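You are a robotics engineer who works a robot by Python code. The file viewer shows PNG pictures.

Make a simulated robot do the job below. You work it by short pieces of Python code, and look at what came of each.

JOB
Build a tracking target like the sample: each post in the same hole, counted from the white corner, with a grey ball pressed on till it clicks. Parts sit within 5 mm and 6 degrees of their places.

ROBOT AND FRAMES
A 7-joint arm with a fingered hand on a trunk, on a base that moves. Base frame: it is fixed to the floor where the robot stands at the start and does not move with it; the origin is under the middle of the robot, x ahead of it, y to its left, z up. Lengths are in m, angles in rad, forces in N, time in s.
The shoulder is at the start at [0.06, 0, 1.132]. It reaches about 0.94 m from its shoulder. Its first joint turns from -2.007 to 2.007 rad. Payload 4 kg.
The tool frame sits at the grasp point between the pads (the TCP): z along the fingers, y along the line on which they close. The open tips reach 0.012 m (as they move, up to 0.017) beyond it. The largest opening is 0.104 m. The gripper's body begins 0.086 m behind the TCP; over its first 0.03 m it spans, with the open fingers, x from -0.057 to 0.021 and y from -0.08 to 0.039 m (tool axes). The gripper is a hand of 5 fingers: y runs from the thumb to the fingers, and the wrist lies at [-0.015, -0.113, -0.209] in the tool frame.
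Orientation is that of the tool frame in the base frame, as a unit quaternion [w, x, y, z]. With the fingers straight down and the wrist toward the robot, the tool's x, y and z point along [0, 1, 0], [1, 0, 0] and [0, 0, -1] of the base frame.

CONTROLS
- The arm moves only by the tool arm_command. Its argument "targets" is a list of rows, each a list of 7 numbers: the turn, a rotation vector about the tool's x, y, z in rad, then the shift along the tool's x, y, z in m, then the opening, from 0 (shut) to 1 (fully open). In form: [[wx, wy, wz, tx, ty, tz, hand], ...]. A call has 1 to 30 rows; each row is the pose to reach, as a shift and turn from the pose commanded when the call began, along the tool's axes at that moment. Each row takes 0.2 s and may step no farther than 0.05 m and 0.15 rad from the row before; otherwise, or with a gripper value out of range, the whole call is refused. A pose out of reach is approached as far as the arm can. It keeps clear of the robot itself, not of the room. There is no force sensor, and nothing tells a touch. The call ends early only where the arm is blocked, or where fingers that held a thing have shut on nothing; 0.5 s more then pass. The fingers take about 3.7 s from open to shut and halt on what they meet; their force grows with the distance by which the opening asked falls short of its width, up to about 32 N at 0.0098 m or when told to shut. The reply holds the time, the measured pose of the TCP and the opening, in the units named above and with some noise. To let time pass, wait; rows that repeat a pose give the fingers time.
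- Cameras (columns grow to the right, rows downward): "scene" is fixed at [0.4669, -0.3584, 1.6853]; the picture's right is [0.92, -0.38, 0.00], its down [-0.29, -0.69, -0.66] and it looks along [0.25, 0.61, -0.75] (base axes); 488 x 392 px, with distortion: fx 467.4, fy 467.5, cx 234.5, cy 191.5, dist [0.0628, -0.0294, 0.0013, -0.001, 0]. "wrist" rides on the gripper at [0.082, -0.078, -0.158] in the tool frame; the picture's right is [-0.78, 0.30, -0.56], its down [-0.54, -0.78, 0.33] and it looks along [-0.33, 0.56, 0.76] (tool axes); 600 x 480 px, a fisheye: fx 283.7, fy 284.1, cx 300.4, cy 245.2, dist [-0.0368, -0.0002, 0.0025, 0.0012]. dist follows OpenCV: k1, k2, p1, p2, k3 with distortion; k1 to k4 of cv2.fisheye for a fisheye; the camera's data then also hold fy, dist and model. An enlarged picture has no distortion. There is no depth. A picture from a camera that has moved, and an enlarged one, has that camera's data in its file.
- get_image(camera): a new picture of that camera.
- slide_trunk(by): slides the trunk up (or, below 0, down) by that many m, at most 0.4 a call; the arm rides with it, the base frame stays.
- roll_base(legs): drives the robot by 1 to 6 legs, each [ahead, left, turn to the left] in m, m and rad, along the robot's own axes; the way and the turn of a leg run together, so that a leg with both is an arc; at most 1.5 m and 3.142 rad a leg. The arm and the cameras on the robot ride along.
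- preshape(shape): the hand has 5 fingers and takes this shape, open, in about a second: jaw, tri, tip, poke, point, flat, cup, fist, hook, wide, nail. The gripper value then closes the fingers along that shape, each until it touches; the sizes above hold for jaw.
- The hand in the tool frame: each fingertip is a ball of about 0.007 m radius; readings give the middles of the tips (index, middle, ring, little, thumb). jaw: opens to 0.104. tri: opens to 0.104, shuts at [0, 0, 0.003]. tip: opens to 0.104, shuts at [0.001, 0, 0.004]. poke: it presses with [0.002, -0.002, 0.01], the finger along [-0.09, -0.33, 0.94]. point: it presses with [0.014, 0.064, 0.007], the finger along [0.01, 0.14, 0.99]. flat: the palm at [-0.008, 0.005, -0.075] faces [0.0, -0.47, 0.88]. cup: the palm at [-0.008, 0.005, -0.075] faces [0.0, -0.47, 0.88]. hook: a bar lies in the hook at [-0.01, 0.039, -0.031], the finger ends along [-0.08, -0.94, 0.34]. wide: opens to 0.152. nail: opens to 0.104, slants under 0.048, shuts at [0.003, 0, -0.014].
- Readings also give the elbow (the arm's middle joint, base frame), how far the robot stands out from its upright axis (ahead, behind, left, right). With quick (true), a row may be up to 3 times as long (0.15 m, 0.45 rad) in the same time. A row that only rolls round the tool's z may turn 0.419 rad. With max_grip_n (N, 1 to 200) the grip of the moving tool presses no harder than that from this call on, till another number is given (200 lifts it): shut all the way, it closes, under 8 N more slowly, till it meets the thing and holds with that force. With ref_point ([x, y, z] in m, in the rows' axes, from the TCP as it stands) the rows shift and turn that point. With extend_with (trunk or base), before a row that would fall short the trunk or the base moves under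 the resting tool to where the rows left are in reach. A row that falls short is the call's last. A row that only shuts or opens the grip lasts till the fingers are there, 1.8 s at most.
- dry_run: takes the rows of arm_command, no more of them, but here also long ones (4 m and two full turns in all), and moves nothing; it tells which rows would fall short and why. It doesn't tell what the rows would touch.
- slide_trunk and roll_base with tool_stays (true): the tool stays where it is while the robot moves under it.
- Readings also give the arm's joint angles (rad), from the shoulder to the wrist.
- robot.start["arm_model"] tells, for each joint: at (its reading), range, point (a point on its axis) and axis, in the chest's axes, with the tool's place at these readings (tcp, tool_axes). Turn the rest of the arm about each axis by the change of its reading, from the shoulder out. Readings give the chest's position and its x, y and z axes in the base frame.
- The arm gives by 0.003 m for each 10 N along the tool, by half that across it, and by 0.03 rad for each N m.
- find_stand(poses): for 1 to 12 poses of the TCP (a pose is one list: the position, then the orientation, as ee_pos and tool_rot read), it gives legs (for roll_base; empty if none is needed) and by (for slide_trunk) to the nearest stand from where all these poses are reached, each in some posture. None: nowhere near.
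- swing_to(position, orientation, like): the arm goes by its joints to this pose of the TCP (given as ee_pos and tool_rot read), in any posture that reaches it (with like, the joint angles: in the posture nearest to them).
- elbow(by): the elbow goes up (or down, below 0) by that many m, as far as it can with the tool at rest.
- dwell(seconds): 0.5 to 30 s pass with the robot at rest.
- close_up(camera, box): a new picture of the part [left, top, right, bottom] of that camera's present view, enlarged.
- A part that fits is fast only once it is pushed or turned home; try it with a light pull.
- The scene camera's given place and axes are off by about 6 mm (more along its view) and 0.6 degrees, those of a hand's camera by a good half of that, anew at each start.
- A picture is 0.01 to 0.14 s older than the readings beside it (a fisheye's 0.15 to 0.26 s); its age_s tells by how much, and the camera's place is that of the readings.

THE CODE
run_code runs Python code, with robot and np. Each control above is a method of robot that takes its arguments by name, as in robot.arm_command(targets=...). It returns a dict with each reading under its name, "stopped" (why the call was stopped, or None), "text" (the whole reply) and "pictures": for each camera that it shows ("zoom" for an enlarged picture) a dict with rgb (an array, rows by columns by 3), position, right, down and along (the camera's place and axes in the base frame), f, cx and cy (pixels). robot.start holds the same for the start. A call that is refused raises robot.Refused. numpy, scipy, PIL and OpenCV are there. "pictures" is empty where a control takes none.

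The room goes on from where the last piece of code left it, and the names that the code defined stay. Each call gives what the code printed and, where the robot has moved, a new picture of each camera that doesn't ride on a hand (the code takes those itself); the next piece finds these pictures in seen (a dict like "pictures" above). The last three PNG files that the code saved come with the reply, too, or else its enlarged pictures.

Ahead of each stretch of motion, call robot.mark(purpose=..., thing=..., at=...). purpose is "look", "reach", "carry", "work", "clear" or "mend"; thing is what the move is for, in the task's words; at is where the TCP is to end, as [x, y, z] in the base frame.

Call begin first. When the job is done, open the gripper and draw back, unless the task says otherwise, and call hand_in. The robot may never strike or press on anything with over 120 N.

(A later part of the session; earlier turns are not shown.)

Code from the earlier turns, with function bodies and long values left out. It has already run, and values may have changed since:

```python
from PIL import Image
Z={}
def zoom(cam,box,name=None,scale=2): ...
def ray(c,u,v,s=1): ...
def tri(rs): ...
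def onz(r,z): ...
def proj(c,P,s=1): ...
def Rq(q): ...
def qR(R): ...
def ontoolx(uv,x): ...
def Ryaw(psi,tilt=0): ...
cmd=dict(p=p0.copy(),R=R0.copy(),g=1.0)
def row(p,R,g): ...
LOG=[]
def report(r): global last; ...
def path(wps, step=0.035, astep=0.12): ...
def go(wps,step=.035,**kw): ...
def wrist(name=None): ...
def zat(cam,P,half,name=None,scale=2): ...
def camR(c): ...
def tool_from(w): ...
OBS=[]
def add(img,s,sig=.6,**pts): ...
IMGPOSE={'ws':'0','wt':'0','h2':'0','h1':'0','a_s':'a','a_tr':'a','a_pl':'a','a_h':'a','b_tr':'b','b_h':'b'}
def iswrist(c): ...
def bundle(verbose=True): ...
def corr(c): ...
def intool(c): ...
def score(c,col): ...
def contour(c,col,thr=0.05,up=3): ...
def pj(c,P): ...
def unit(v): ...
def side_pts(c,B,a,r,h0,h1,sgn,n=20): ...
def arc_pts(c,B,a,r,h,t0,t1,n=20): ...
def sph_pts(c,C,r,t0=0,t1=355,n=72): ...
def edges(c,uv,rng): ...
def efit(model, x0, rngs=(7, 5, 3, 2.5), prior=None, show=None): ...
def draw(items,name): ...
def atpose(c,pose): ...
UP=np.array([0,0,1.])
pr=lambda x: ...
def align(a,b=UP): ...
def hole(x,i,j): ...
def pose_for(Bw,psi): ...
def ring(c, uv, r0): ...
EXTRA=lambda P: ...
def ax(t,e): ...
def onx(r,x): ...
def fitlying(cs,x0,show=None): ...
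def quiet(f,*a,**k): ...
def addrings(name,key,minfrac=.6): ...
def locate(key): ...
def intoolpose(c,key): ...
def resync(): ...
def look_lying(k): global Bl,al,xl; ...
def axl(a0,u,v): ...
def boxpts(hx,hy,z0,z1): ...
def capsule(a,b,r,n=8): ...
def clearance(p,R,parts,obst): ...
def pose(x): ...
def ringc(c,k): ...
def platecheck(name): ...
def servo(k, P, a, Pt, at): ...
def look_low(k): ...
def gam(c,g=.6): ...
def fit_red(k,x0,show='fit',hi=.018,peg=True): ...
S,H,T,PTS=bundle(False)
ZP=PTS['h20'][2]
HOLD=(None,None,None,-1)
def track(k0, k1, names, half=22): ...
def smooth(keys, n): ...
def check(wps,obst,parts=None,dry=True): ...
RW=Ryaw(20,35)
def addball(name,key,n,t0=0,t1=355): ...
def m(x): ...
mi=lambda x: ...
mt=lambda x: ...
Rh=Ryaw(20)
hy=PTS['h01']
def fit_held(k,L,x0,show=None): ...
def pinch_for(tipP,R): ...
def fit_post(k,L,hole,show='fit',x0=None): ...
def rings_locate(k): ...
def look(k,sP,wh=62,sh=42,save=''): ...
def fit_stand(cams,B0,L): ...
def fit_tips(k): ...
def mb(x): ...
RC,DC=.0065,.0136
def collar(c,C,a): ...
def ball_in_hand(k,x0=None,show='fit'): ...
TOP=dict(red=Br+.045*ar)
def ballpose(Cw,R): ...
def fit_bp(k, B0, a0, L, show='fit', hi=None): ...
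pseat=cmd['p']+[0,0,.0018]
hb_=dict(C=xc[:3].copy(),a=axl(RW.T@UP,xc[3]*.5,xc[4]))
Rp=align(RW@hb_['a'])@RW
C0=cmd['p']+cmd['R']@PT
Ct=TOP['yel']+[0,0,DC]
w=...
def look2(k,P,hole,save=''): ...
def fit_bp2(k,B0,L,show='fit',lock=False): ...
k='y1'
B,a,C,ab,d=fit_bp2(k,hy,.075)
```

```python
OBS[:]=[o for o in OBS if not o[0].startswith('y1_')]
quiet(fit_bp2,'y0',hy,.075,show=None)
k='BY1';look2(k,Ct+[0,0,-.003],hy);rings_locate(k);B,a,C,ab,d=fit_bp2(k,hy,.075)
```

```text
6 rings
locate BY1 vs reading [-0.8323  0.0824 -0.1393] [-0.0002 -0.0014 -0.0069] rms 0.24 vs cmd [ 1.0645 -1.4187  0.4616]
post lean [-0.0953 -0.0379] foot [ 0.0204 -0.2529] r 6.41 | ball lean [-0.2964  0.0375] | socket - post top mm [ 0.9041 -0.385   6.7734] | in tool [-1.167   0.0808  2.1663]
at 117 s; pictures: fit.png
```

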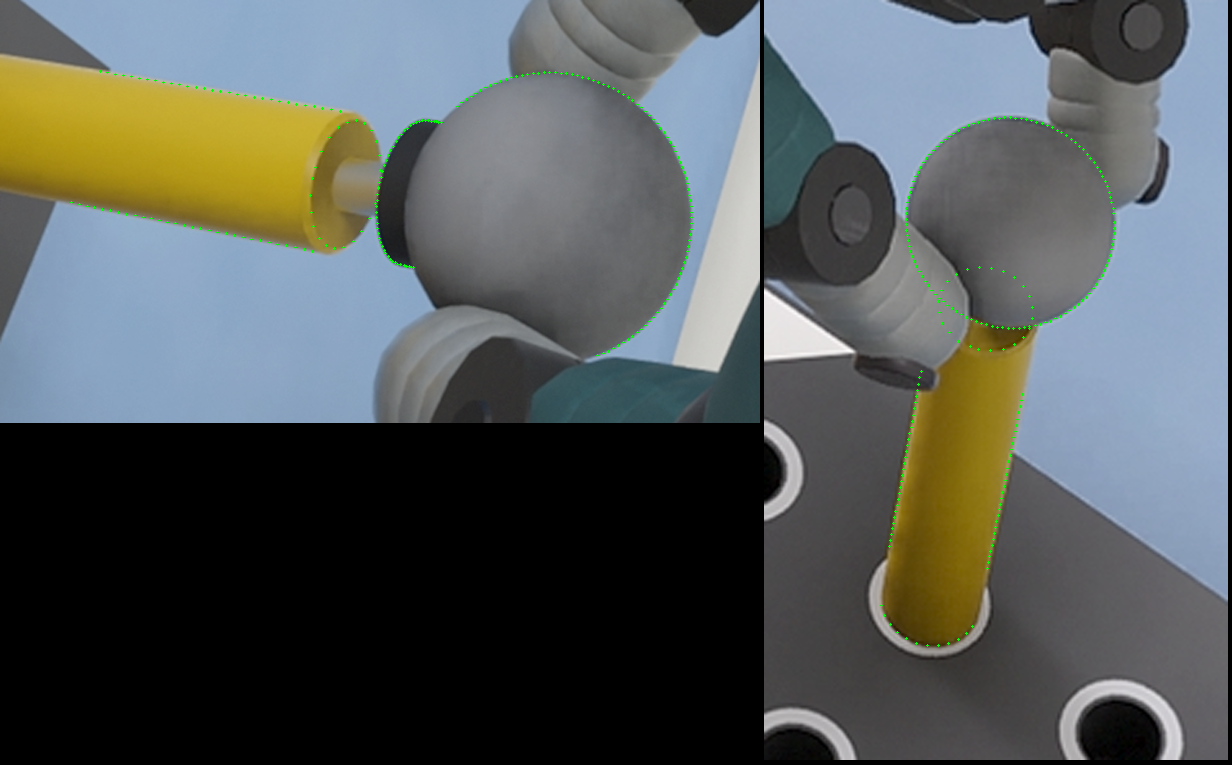

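```python
p1=cmd['p']-d*[1,1,0]
go([(p1,None,None,-1),(p1-[0,0,.0005],None,None,-1),(p1-[0,0,.003],None,None,-2),HOLD,HOLD])
k='BY2';look2(k,Ct+[0,0,-.003],hy);rings_locate(k);B,a,C,ab,d=fit_bp2(k,hy,.075)
```

```text
t 118.0 stopped None pos [0.7396, 0.0247, 0.939] err mm [1.8447 0.1829 0.7783] roterr deg [ 0.2141 -0.1903 -0.1873] w 0.0188
 tips [[-0.0001, 0.0157, 0.0035], [-0.0074, -0.0036, -0.0572], [-0.0256, -0.0062, -0.0642], [-0.0369, -0.0063, -0.0709], [0.0005, -0.0179, 0.0028]] q [-0.391, 0.944, -0.372, 1.344, -0.649, 0.22, 0.3]
6 rings
locate BY2 vs reading [ 0.9079 -0.3875  0.5129] [ 0.0025 -0.0376 -0.0362] rms 0.33 vs cmd [ 0.2567 -0.7683  1.0732]
post lean [-0.3823  0.0812] foot [-0.0875 -0.171 ] r 6.41 | ball lean [ 0.0848 -0.2873] | socket - post top mm [-0.371   0.3956  4.4238] | in tool [-1.272   0.0844  2.1956]
at 118 s; pictures: scene, fit.png
```

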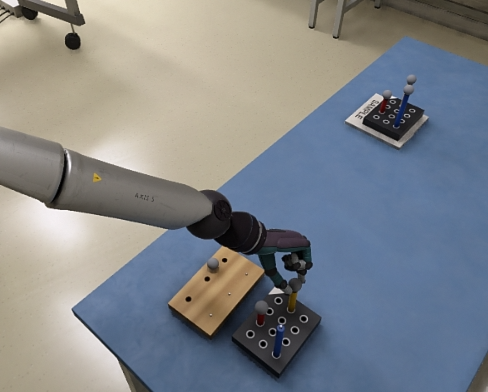

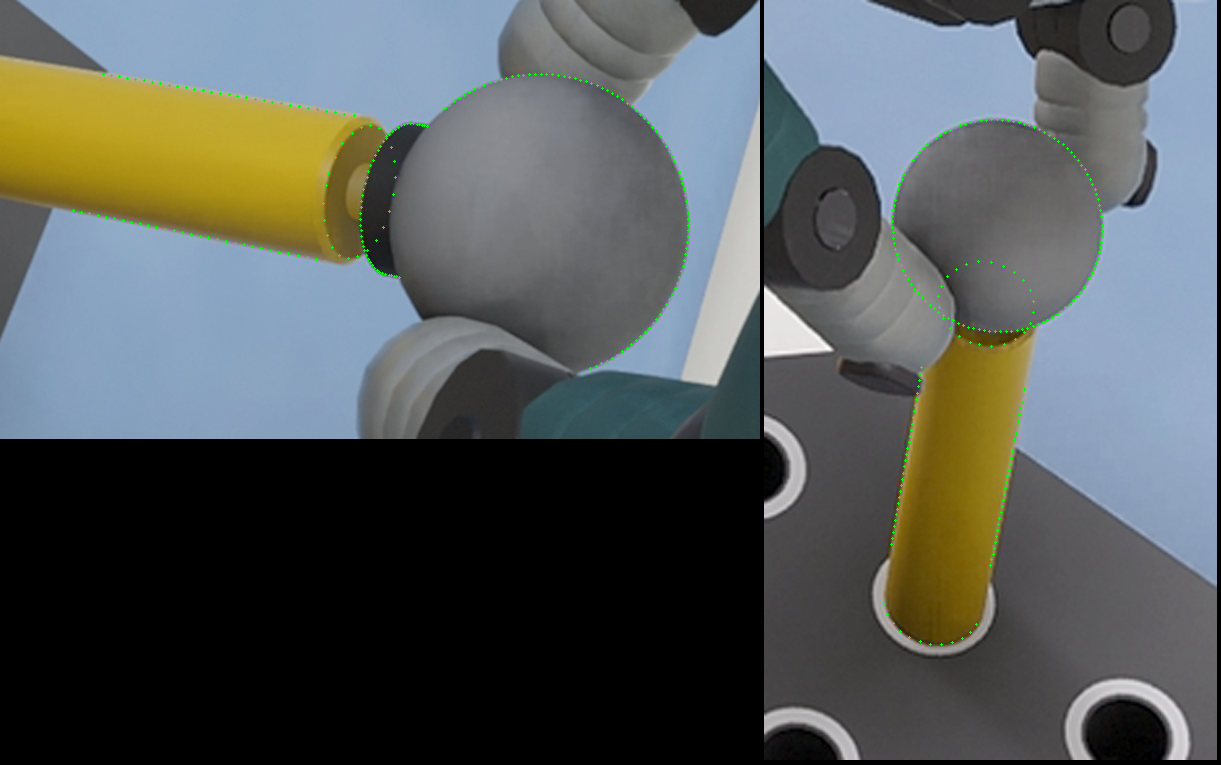

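```python
for l in LOG[-20:-7]: print(l['r']['time_s'],((l['cmd']['p']-pseat)*1e3).round(1),((l['r']['ee_pos']-pseat)*1e3).round(1),l['r']['width'],l['r']['fingertips'][0],l['r']['fingertips'][4])
pseatY=cmd['p']+[.0006,-.0004,-d[2]]
robot.mark(purpose='work',thing='grey ball on yellow post',at=pseatY.tolist())
go([(pseatY,None,None,-3),HOLD,HOLD])
k='BY3';look2(k,Ct+[0,0,-.003],hy);rings_locate(k);B,a,C,ab,d=fit_bp2(k,hy,.075)
```

```text
88.2 [-92.2  52.8 -48.2] [-91.1  51.2 -47.2] 0.0341 [-0.0006, 0.0245, 0.0037] [0.0, -0.0251, 0.0033]
90.4 [-93.   53.3 -48.3] [-90.8  52.2 -48.8] 0.0201 [-0.0002, 0.0169, 0.0044] [0.0, -0.0197, 0.0026]
91.2 [-93.   53.3 -44.3] [-91.   53.5 -45.1] 0.0201 [-0.0002, 0.0169, 0.0044] [0.0, -0.0197, 0.0026]
94.9 [ 0.7 -0.7 10.5] [ 1.4 -1.4 11.2] 0.0198 [-0.0002, 0.0169, 0.0044] [0.0, -0.0197, 0.0026]
95.8 [ 0.1 -0.2  6.9] [ 1.7 -1.2  6.7] 0.0187 [-0.0002, 0.0169, 0.0044] [0.0, -0.0197, 0.0026]
96.5 [-1.   0.1  6.9] [0.4 1.5 7.8] 0.0187 [-0.0002, 0.0169, 0.0044] [0.0, -0.0197, 0.0026]
97.4 [-1.   0.1  3.4] [-0.4 -0.9  3.7] 0.0187 [-0.0002, 0.0169, 0.0044] [0.0, -0.0197, 0.0026]
98.5 [ 0.   0.  -1.8] [ 1.7  0.3 -0.3] 0.0187 [-0.0002, 0.0169, 0.0044] [0.0, -0.0197, 0.0026]
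99.8 [ 0.   0.  -4.8] [ 0.1 -1.3 -1.6] 0.0193 [0.0006, 0.0163, 0.0037] [-0.0015, -0.0189, 0.0026]
100.9 [0.  0.  1.2] [ 0.4 -0.3  1.5] 0.0193 [0.0006, 0.0163, 0.0037] [0.0, -0.0182, 0.002]
102.6 [ 0.   0.  -8.2] [ 2.1  0.2 -4. ] 0.0193 [0.0008, 0.0153, 0.0041] [-0.0015, -0.0164, 0.0031]
104.0 [0.  0.  1.5] [ 0.7 -1.3  1.4] 0.0192 [0.002, 0.0154, 0.0043] [0.0023, -0.0177, 0.0023]
104.9 [ 1.1 -1.6 -3.2] [ 1.8 -2.7 -4.4] 0.0189 [0.002, 0.0154, 0.0043] [0.0023, -0.0177, 0.0023]
t 119.1 stopped None pos [0.7396, 0.0243, 0.9345] err mm [1.2447 0.1829 0.7021] roterr deg [ 0.2811 -0.1494 -0.3612] w 0.0188
 tips [[-0.0001, 0.0157, 0.0035], [-0.0074, -0.0036, -0.0572], [-0.0256, -0.0062, -0.0642], [-0.0369, -0.0063, -0.0709], [0.0005, -0.0179, 0.0028]] q [-0.394, 0.956, -0.379, 1.34, -0.649, 0.213, 0.307]
6 rings
locate BY3 vs reading [-0.2188 -0.8615  0.6226] [-0.0302 -0.0055  0.0241] rms 0.32 vs cmd [ 0.4393 -0.5897  1.2457]
post lean [ 0.0385 -0.1258] foot [-0.0906 -0.1599] r 6.4 | ball lean [ 0.7304 -0.9222] | socket - post top mm [-0.0606  0.3879  0.6755] | in tool [-1.7798  0.2128  1.929 ]
at 119 s; pictures: scene, fit.png
```

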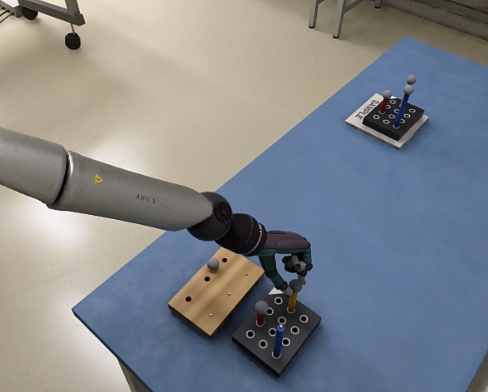

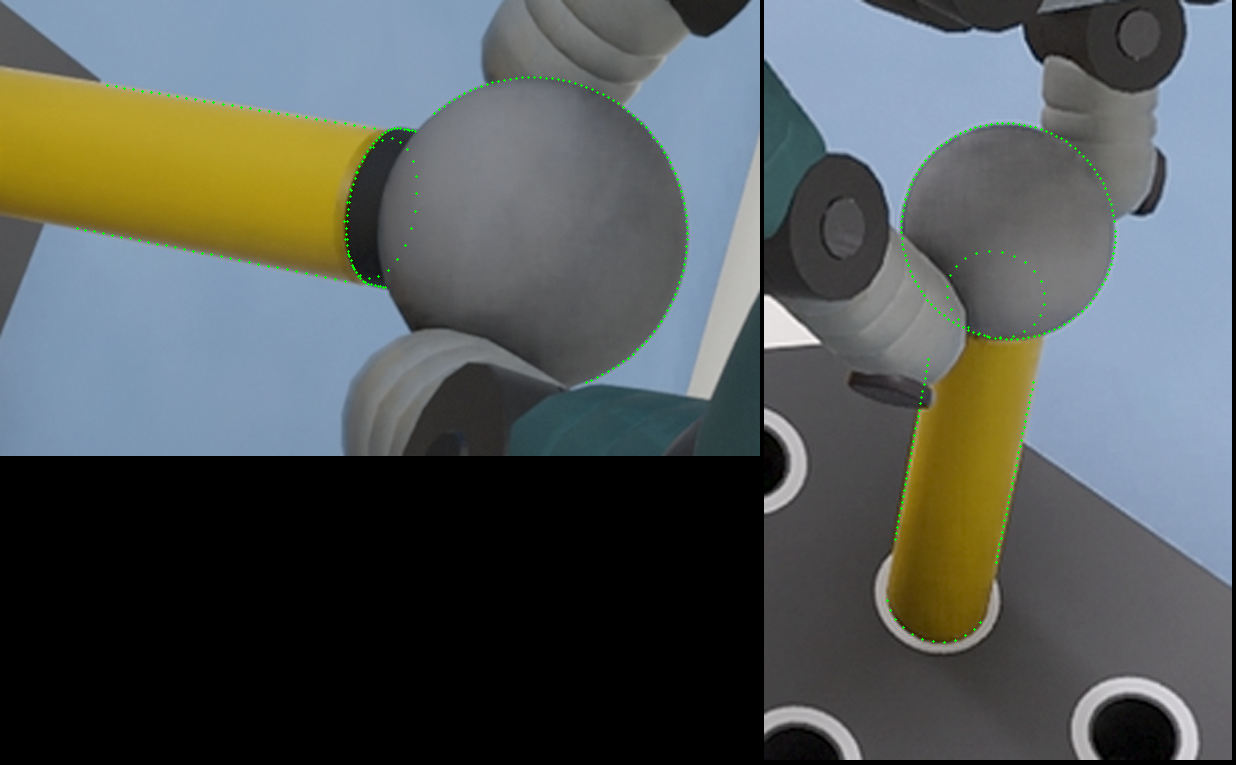

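```python
pseatY=cmd['p']-[0,0,.0004]
go([(pseatY-[0,0,.0005],None,None,-1),(pseatY-[0,0,.0048],None,None,-3),HOLD,HOLD],max_grip_n=12)
k='BY4';look2(k,Ct+[0,0,-.003],hy,save='w');rings_locate(k);B,a,C,ab,d=fit_bp2(k,hy,.075,lock=True)
```

```text
t 120.6 stopped None pos [0.739, 0.025, 0.9333] err mm [0.6447 0.8829 4.7021] roterr deg [ 0.3978 -0.2332 -0.4241] w 0.019
 tips [[-0.0001, 0.0157, 0.0035], [-0.0074, -0.0031, -0.0572], [-0.0254, -0.0036, -0.0651], [-0.0369, -0.0063, -0.0709], [-0.0021, -0.0172, 0.003]] q [-0.401, 0.965, -0.389, 1.339, -0.648, 0.208, 0.318]
6 rings
locate BY4 vs reading [-0.7868 -0.432  -0.2385] [-0.0014  0.0051  0.0258] rms 0.27 vs cmd [0.1824 0.0924 3.4015]
post lean [0.5394 0.4167] foot [-0.1007 -0.129 ] r 6.4 | ball lean [0.5394 0.4167] | socket - post top mm [ 0.0617  0.0074 -0.1014] | in tool [-3.3708  1.0406  0.241 ]
at 121 s; pictures: scene, BY4_w.png, fit.png
```

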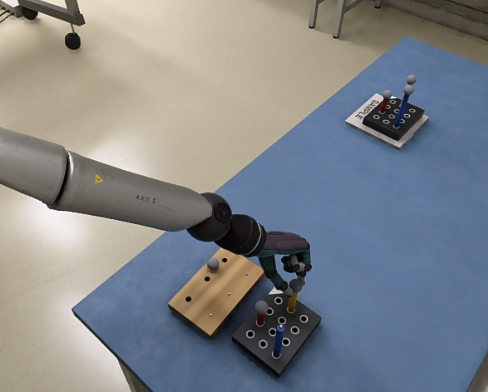

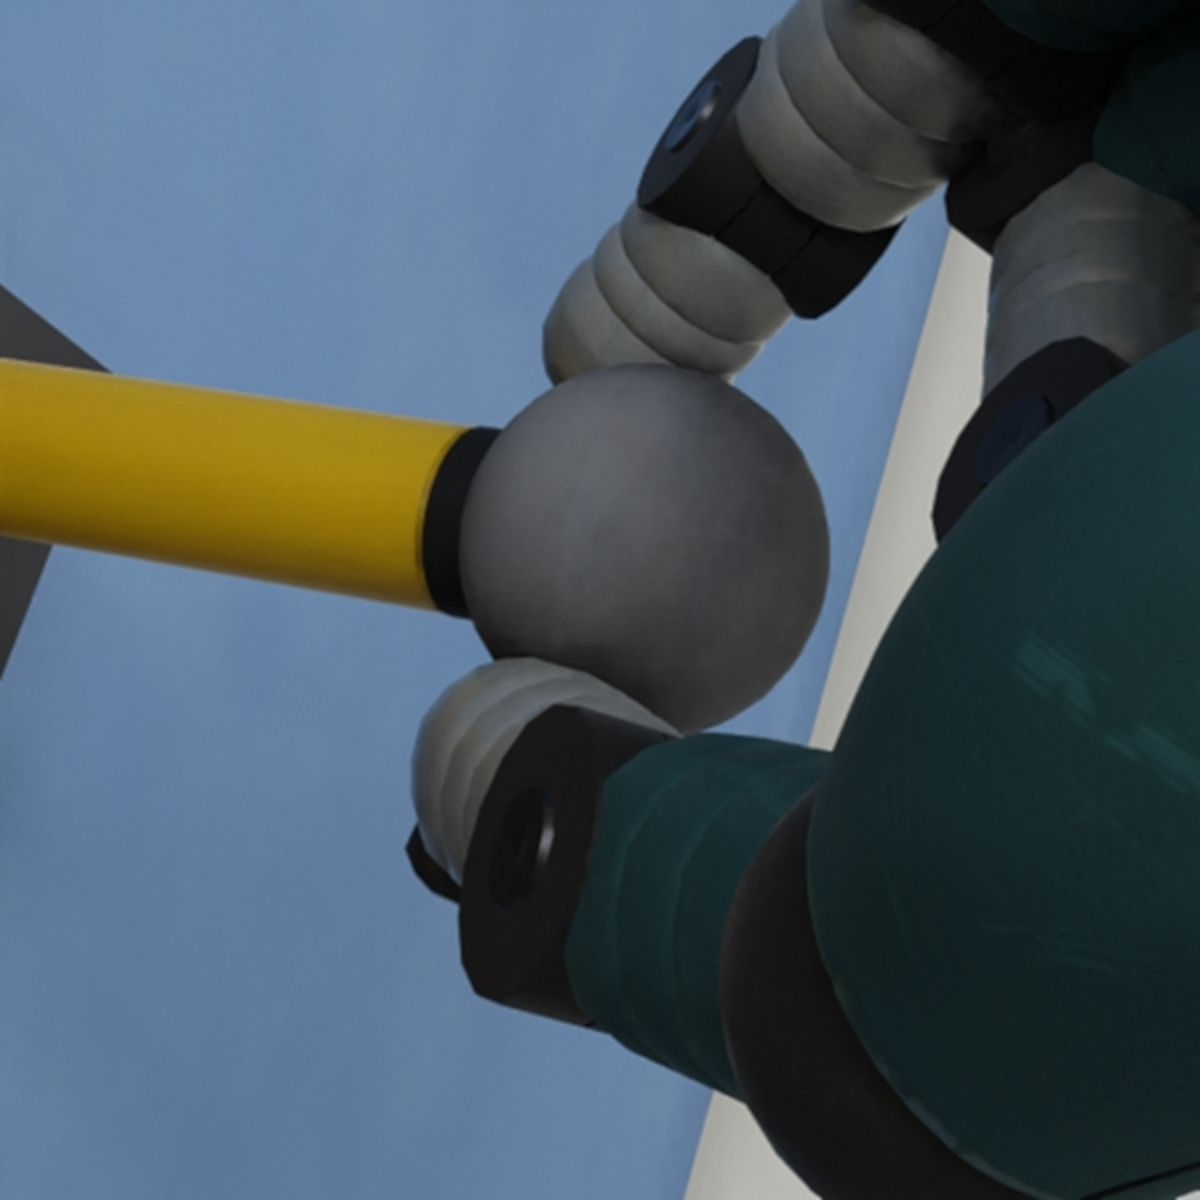

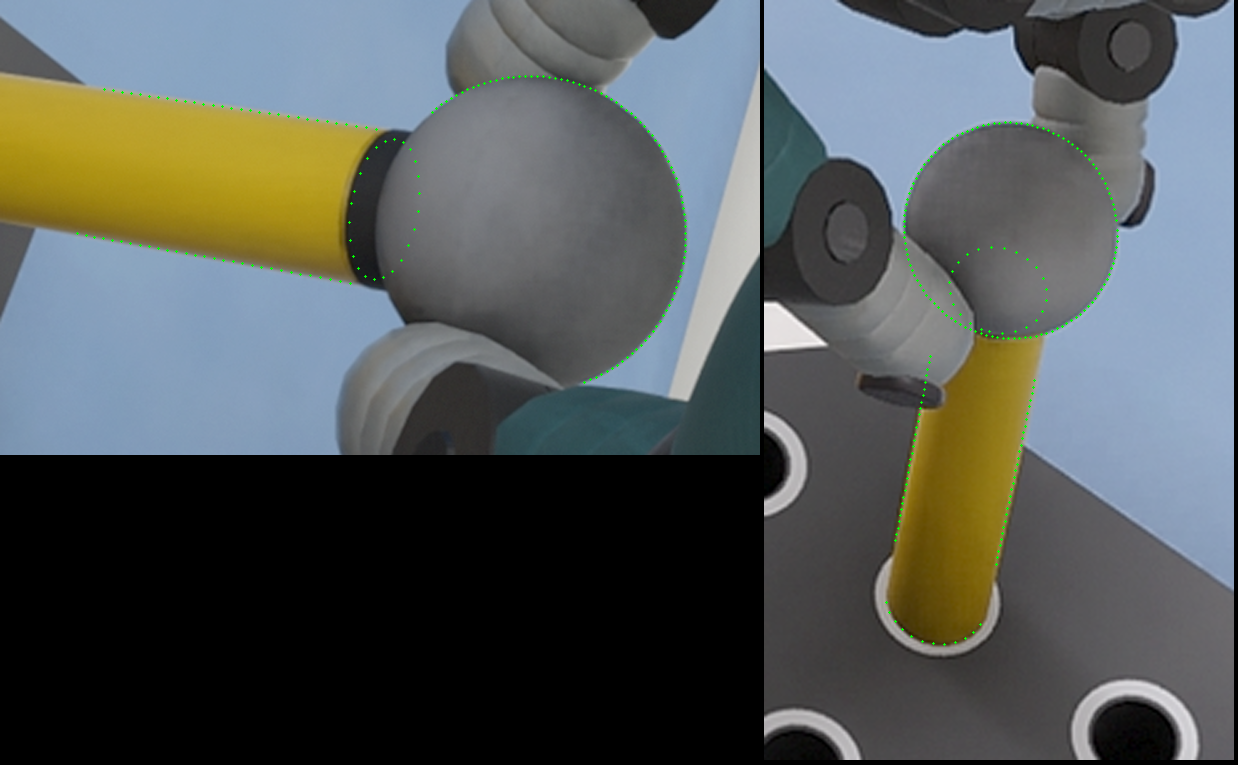

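```python
robot.mark(purpose='work',thing='grey ball on yellow post',at=(pseatY+[0,0,.001]).tolist())
go([(pseatY+[0,0,.001],None,None,-3),HOLD,HOLD])
k='BY5';look2(k,Ct+[0,0,-.003],hy,save='Ww');rings_locate(k);B,a,C,ab,d=fit_bp2(k,hy,.075,lock=True)
```

```text
t 121.7 stopped None pos [0.739, 0.0244, 0.9342] err mm [ 0.6447  0.2829 -0.1979] roterr deg [ 0.3382 -0.0105 -0.2314] w 0.0144
 tips [[0.001, 0.012, 0.0024], [-0.0079, -0.0024, -0.0591], [-0.0254, -0.0036, -0.0651], [-0.0369, -0.0063, -0.0709], [0.0011, -0.0111, 0.002]] q [-0.393, 0.956, -0.379, 1.34, -0.648, 0.213, 0.305]
7 rings
locate BY5 vs reading [-0.8568 -0.4737 -0.725 ] [-0.0247  0.033   0.0441] rms 0.32 vs cmd [ 0.2865 -1.277  -0.1731]
post lean [0.3157 0.8958] foot [-0.5664  0.1658] r 6.41 | ball lean [0.3156 0.8957] | socket - post top mm [ 2.6207 -3.6171  4.958 ] | in tool [-6.4186  2.0404 -1.1402]
at 122 s; pictures: scene, BY5_W.png, BY5_w.png, fit.png
```

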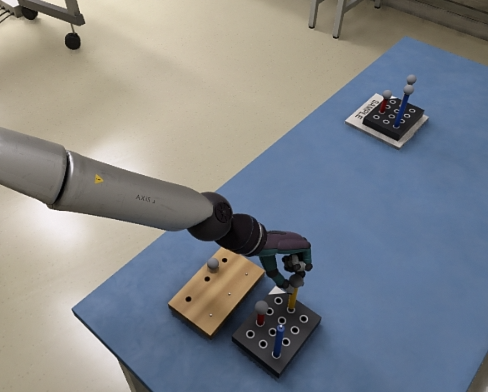

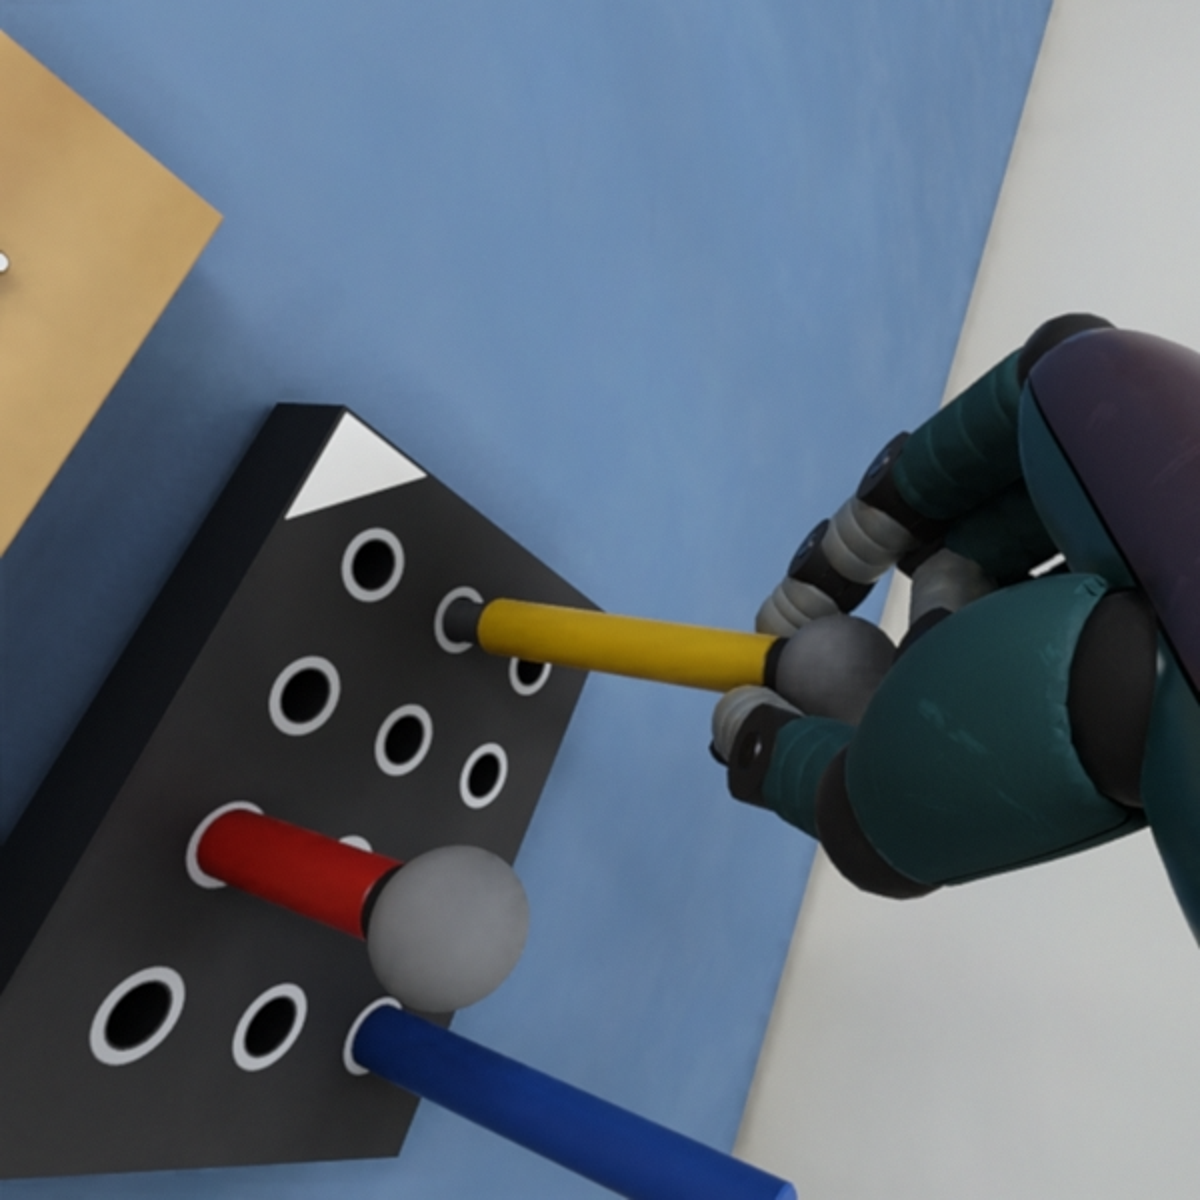

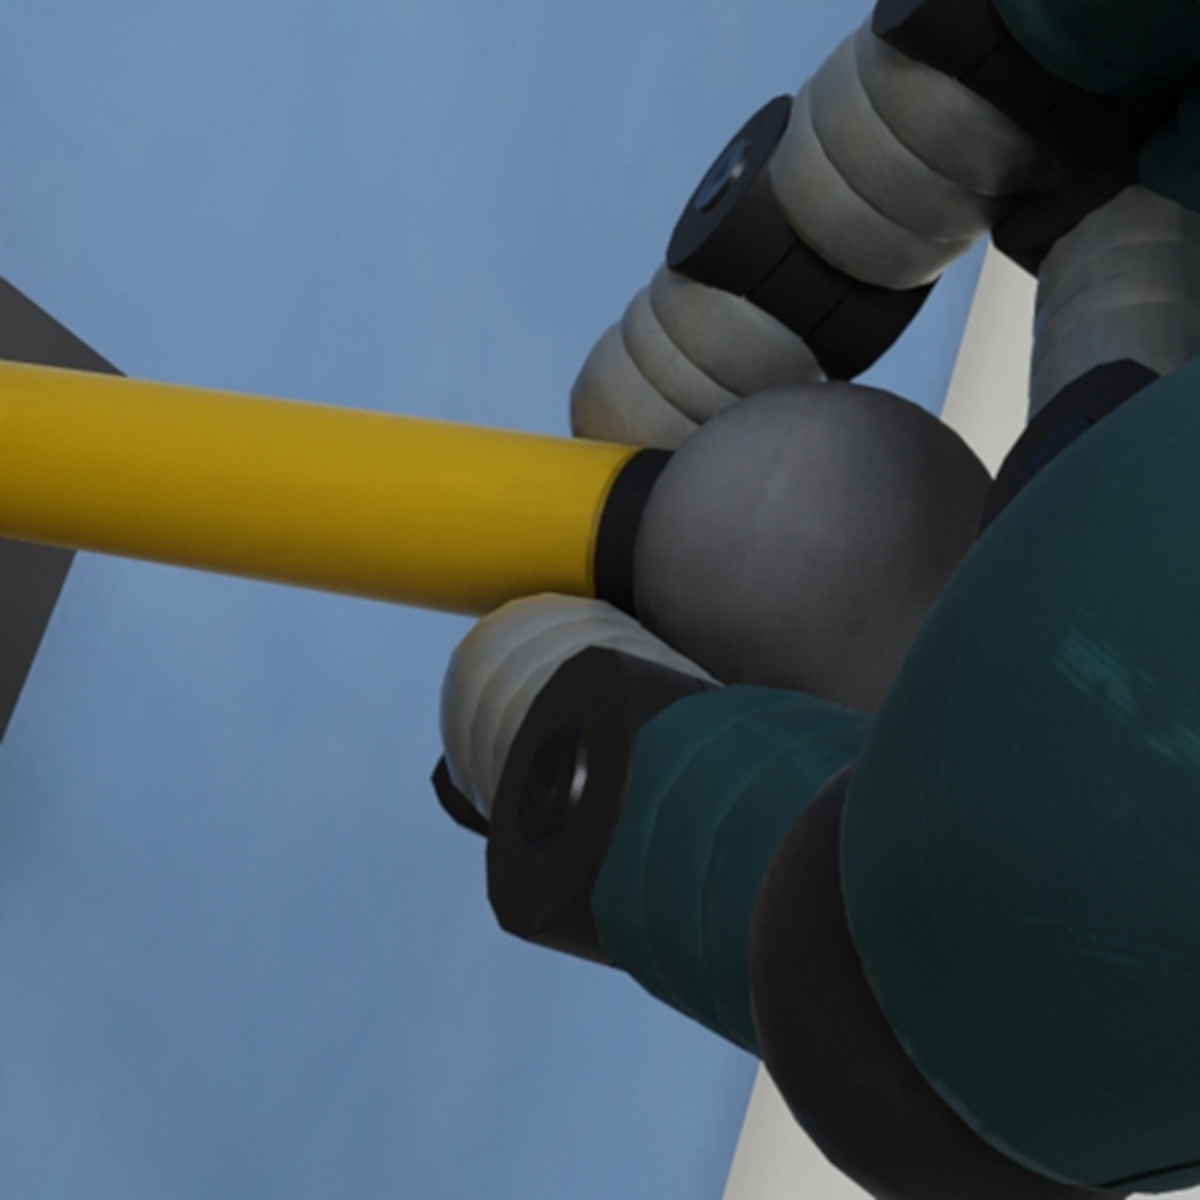

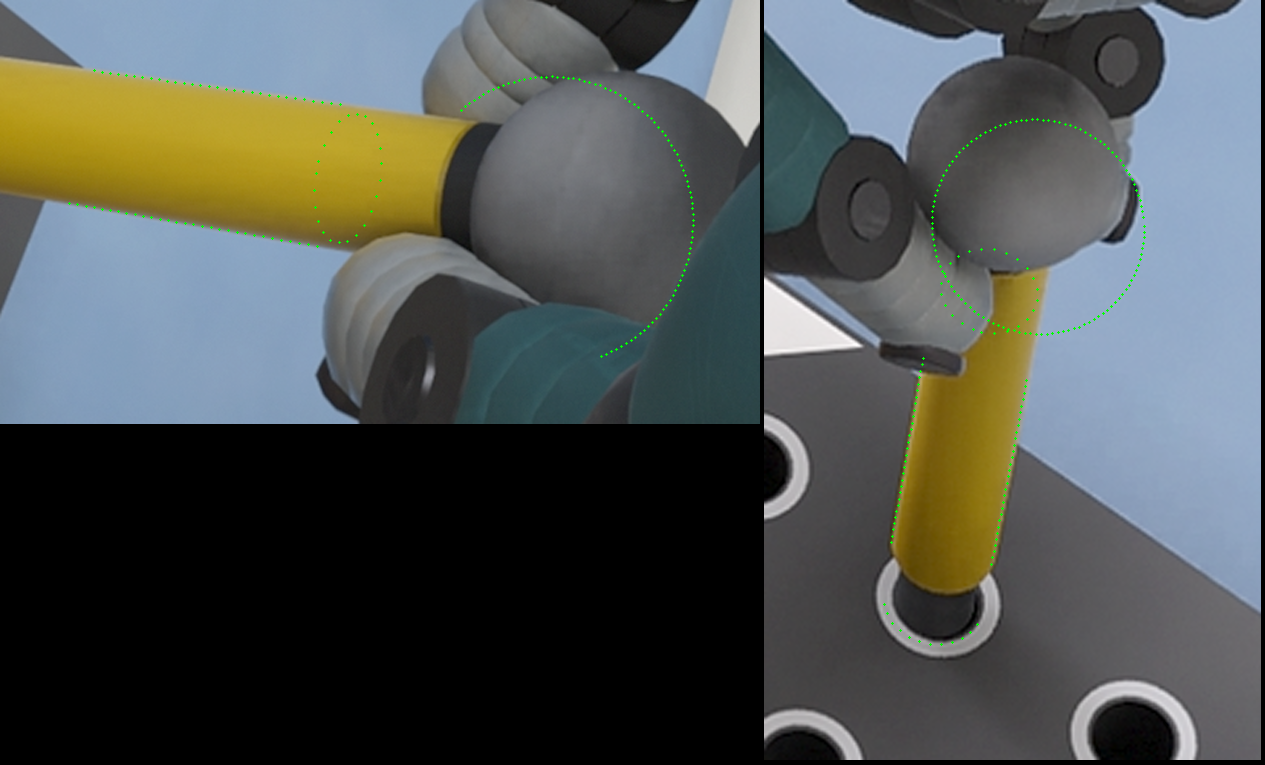

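```python
Z['f_w']=zat('wrist',hy+[0,0,.005],30,'f_w');IMGPOSE['f_w']='BY5'
u,v=proj(corr(robot.start['pictures']['scene']),hy+[0,0,.005])
Z['f_s']=zoom('scene',[int(u-20),int(v-16),int(u+20),int(v+16)],'f_s')
cams=[atpose(Z['f_w'],T['BY5']),corr(Z['BY5_s']),atpose(Z['BY5_w'],T['BY5'])]
def m(x):
    B=x[:3];a=unit([x[3],x[4],1]);r=.0064
    return [(cams[0],side_pts(cams[0],B,a,r,.003,.025,s,20)) for s in(1,-1)]+[(cams[1],side_pts(cams[1],B,a,r,.003,.04,s,20)) for s in(1,-1)]+[(cams[2],side_pts(cams[2],B,a,r,.035,.062,s,20)) for s in(1,-1)]+[(c,arc_pts(c,B,a,r,0,-70,70)) for c in cams[:2]]
x=efit(m,[*(hy+[-.0005,.0003,.0115]),.005,.015],show='fit');print((x[:3]-hy)*1e3,np.degrees(x[3:]))
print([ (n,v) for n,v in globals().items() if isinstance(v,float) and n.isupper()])
```

```text
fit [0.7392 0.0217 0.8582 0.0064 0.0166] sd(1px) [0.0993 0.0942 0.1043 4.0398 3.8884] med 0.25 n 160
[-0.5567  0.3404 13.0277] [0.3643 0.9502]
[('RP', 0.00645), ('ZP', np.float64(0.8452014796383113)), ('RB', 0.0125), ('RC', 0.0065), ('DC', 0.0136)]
at 122 s; pictures: f_w.png, f_s.png
```

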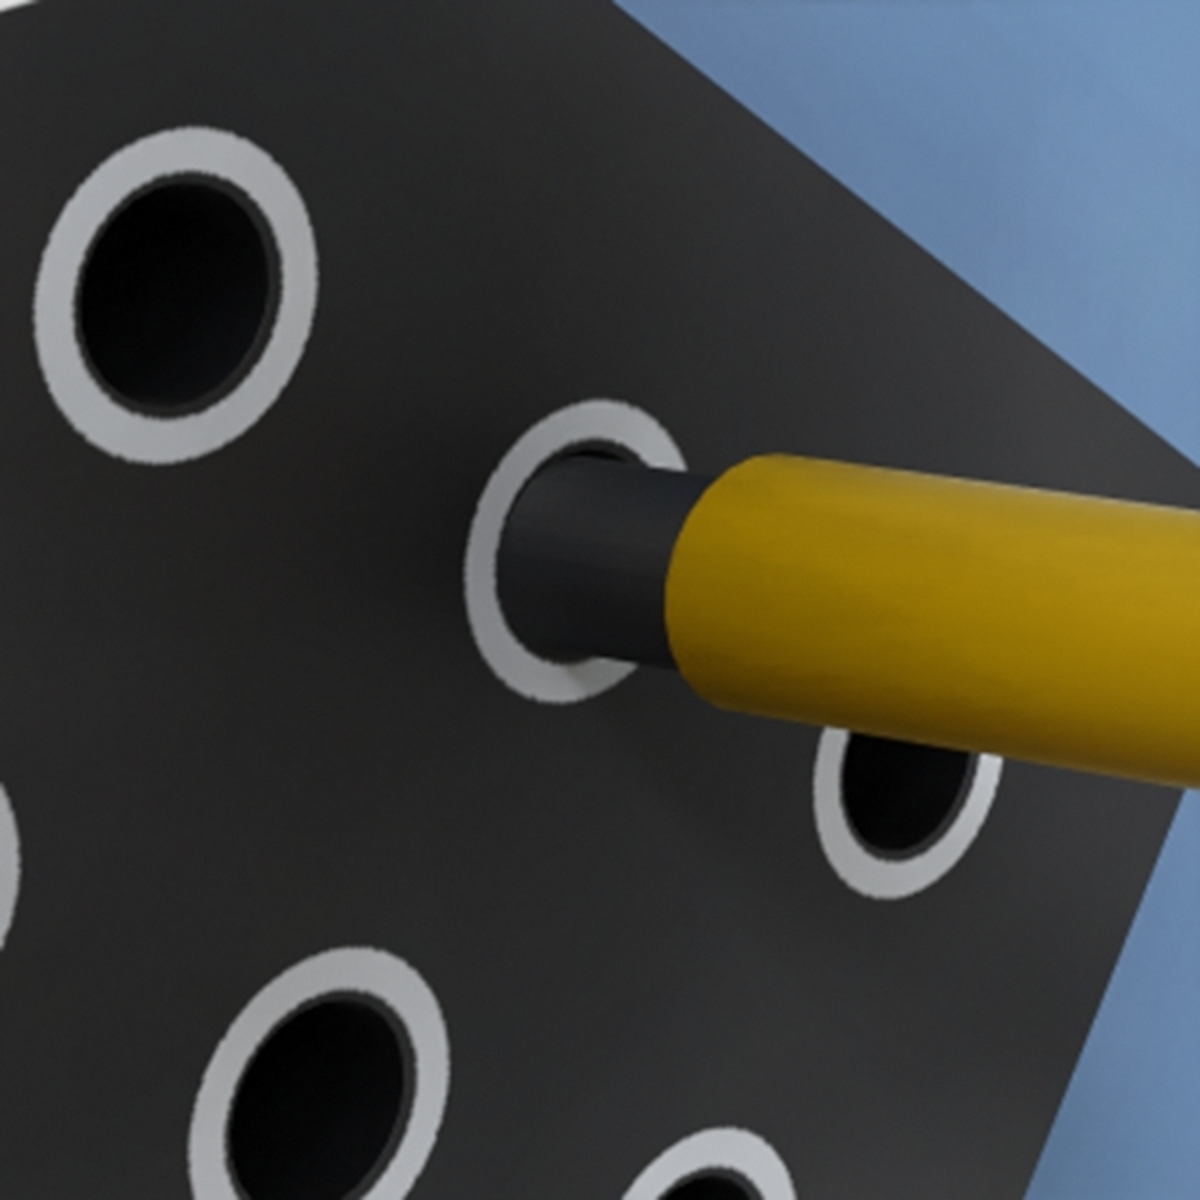

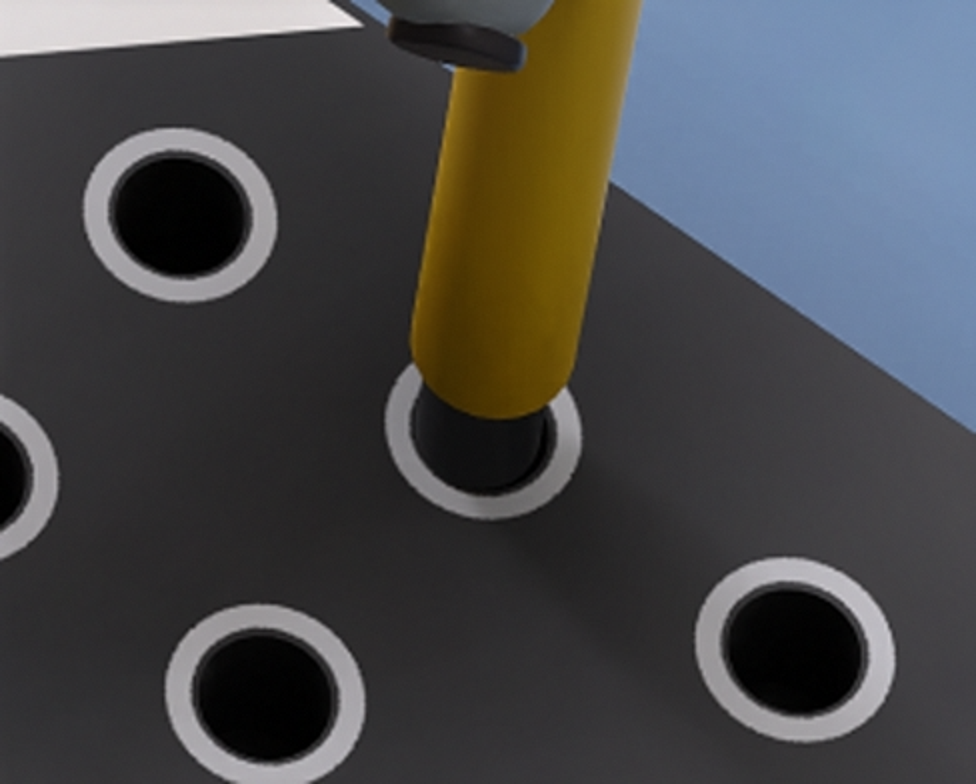

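```python
p,R=T['BY5'];B=x[:3];a=unit([x[3],x[4],1]);pin=p+R@[.001,0,.0022];s=(pin-B)@a
print('pinch along post',s,'pinch - axis (Rh)',Rh.T@(pin-B-s*a)*1e3)
for n in('f_w','f_s'):
    im=Z[n]['rgb'];h,w_=im.shape[:2];im=im[h//2-100:h//2+100,w_//2-110:w_//2+110]
    Image.fromarray((255*np.clip(im/120.,0,1)**.6).astype(np.uint8)).resize((1100,1000),Image.BICUBIC).save(n+'.png')
```

```text
pinch along post 0.07362601424905915 pinch - axis (Rh) [-0.1395 -1.0966 -0.0146]
at 122 s; pictures: f_w.png, f_s.png
```

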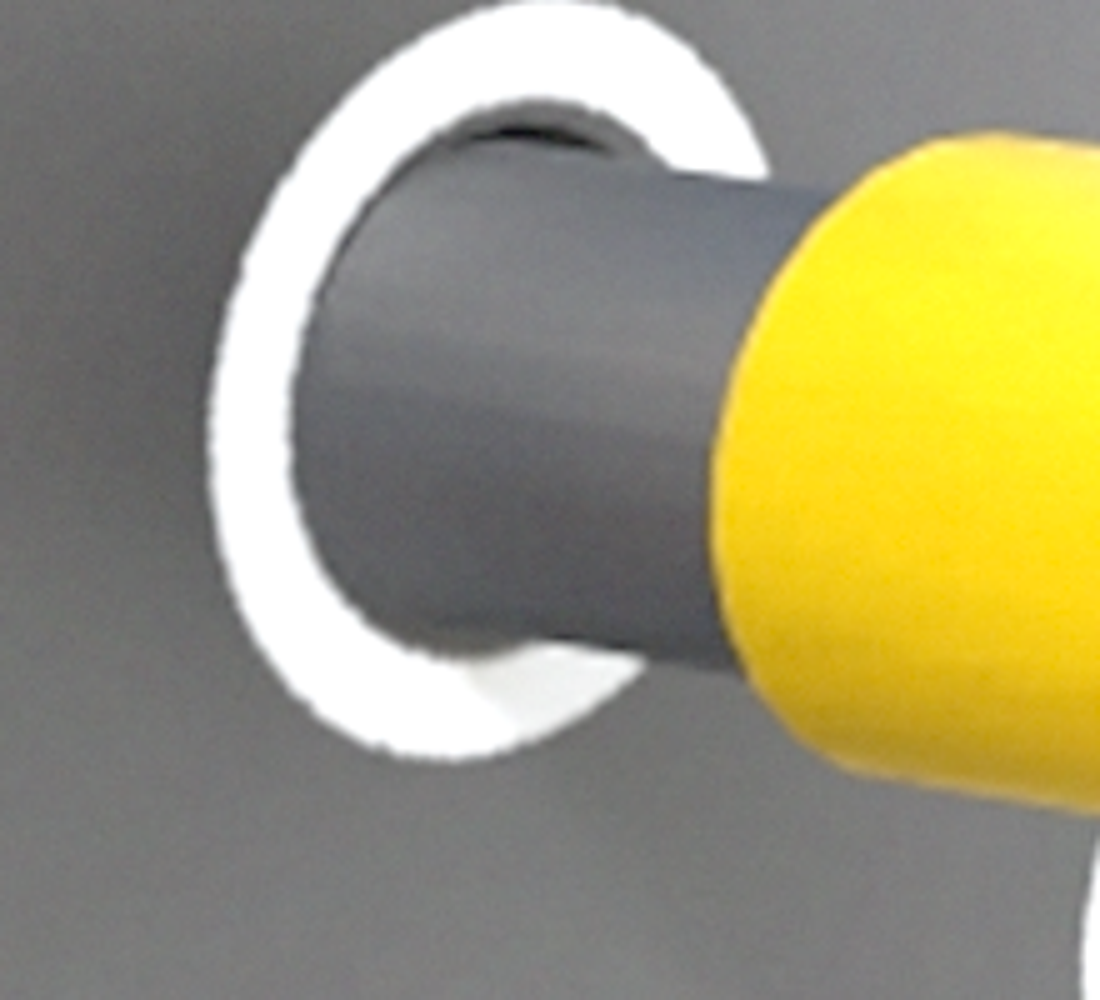

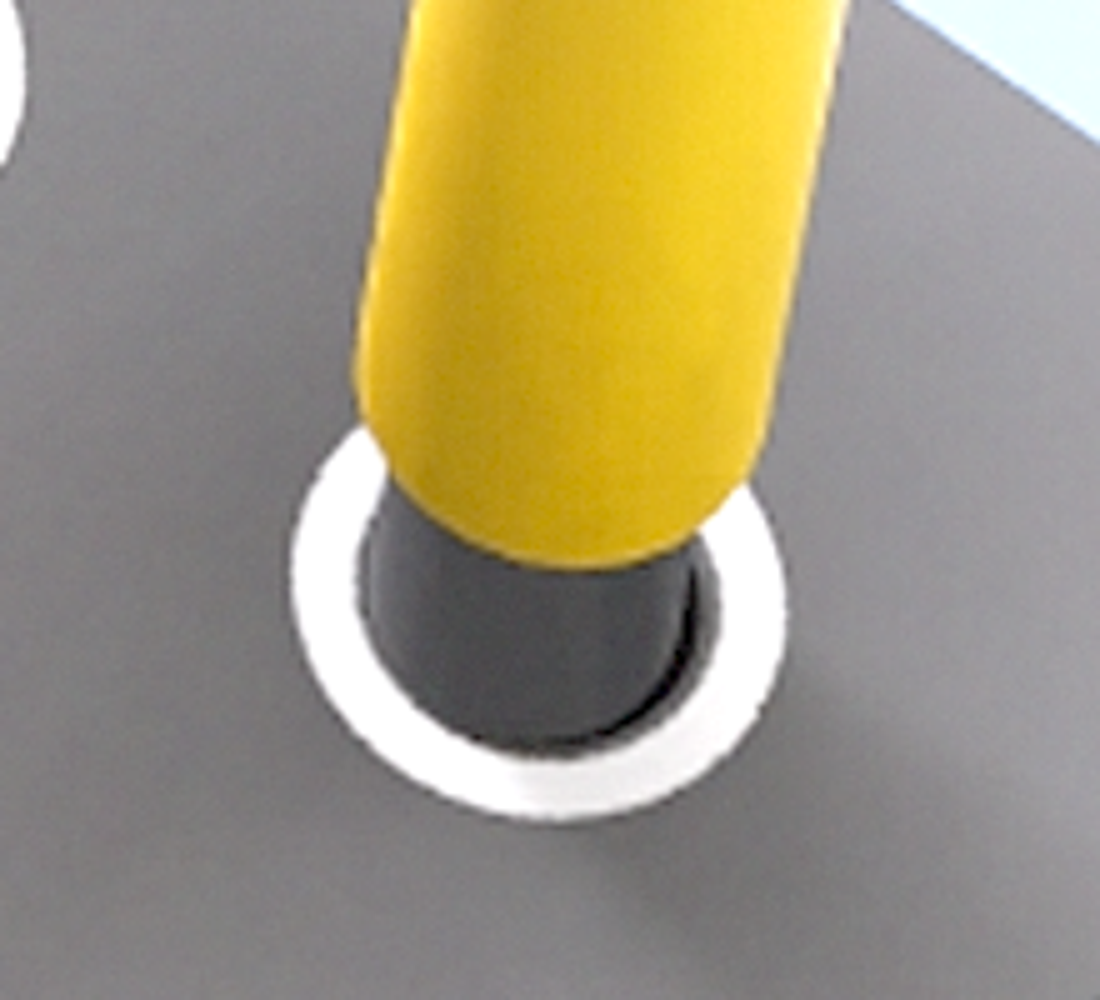

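```python
ptop=cmd['p'].copy()
robot.mark(purpose='work',thing='yellow post with its ball',at=(ptop+[0,-.001,-.013]).tolist())
go([(ptop+[.0004,-.0006,-.001],None,None,-1),(ptop+[.0003,-.001,-.005],None,None,-3),HOLD,HOLD],max_grip_n=6)
def postfit(k,hole,dz,L):
    look2(k,hole+[0,0,L+DC-.003],hole);rings_locate(k)
    Z['f_w']=zat('wrist',hole+[0,0,.005],30,'f_w')
    cams=[atpose(Z['f_w'],T[k]),corr(Z[k+'_s']),atpose(Z[k+'_w'],T[k])]
    def m(x):
        B=x[:3];a=unit([x[3],x[4],1]);r=.0064
        return [(cams[0],side_pts(cams[0],B,a,r,.003,.025,s,20)) for s in(1,-1)]+[(cams[1],side_pts(cams[1],B,a,r,.003,.04,s,20)) for s in(1,-1)]+[(cams[2],side_pts(cams[2],B,a,r,L-.035,L-.013,s,20)) for s in(1,-1)]+[(c,arc_pts(c,B,a,r,0,-70,70)) for c in cams[:2]]
    x=efit(m,[*(hole+[0,0,dz]),0,0],rngs=(10,7,5,3,2.5),show='fit');print('foot - hole',(x[:3]-hole)*1e3,'lean',np.degrees(x[3:]));return x
x=postfit('BY6',hy,.008,.075)
```

```text
t 123.2 stopped None pos [0.7393, 0.0235, 0.93] err mm [0.6447 0.3829 0.6021] roterr deg [ 0.2811 -0.1494 -0.3612] w 0.0153
 tips [[0.0004, 0.0125, 0.0042], [-0.0095, -0.0035, -0.0554], [-0.0248, -0.0047, -0.0618], [-0.0366, -0.0068, -0.0675], [0.001, -0.0133, 0.0025]] q [-0.394, 0.967, -0.384, 1.339, -0.648, 0.206, 0.311]
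6 rings
locate BY6 vs reading [-0.1684 -0.2593 -0.2976] [ 0.015  -0.0163  0.007 ] rms 0.2 vs cmd [ 1.0505 -0.4742  0.9387]
fit [0.7394 0.0214 0.8544 0.0096 0.0192] sd(1px) [0.1045 0.101  0.1158 4.3794 4.262 ] med 0.3 n 159
foot - hole [-0.3481  0.0519  9.1632] lean [0.5507 1.0998]
at 123 s; pictures: scene, f_w.png
```

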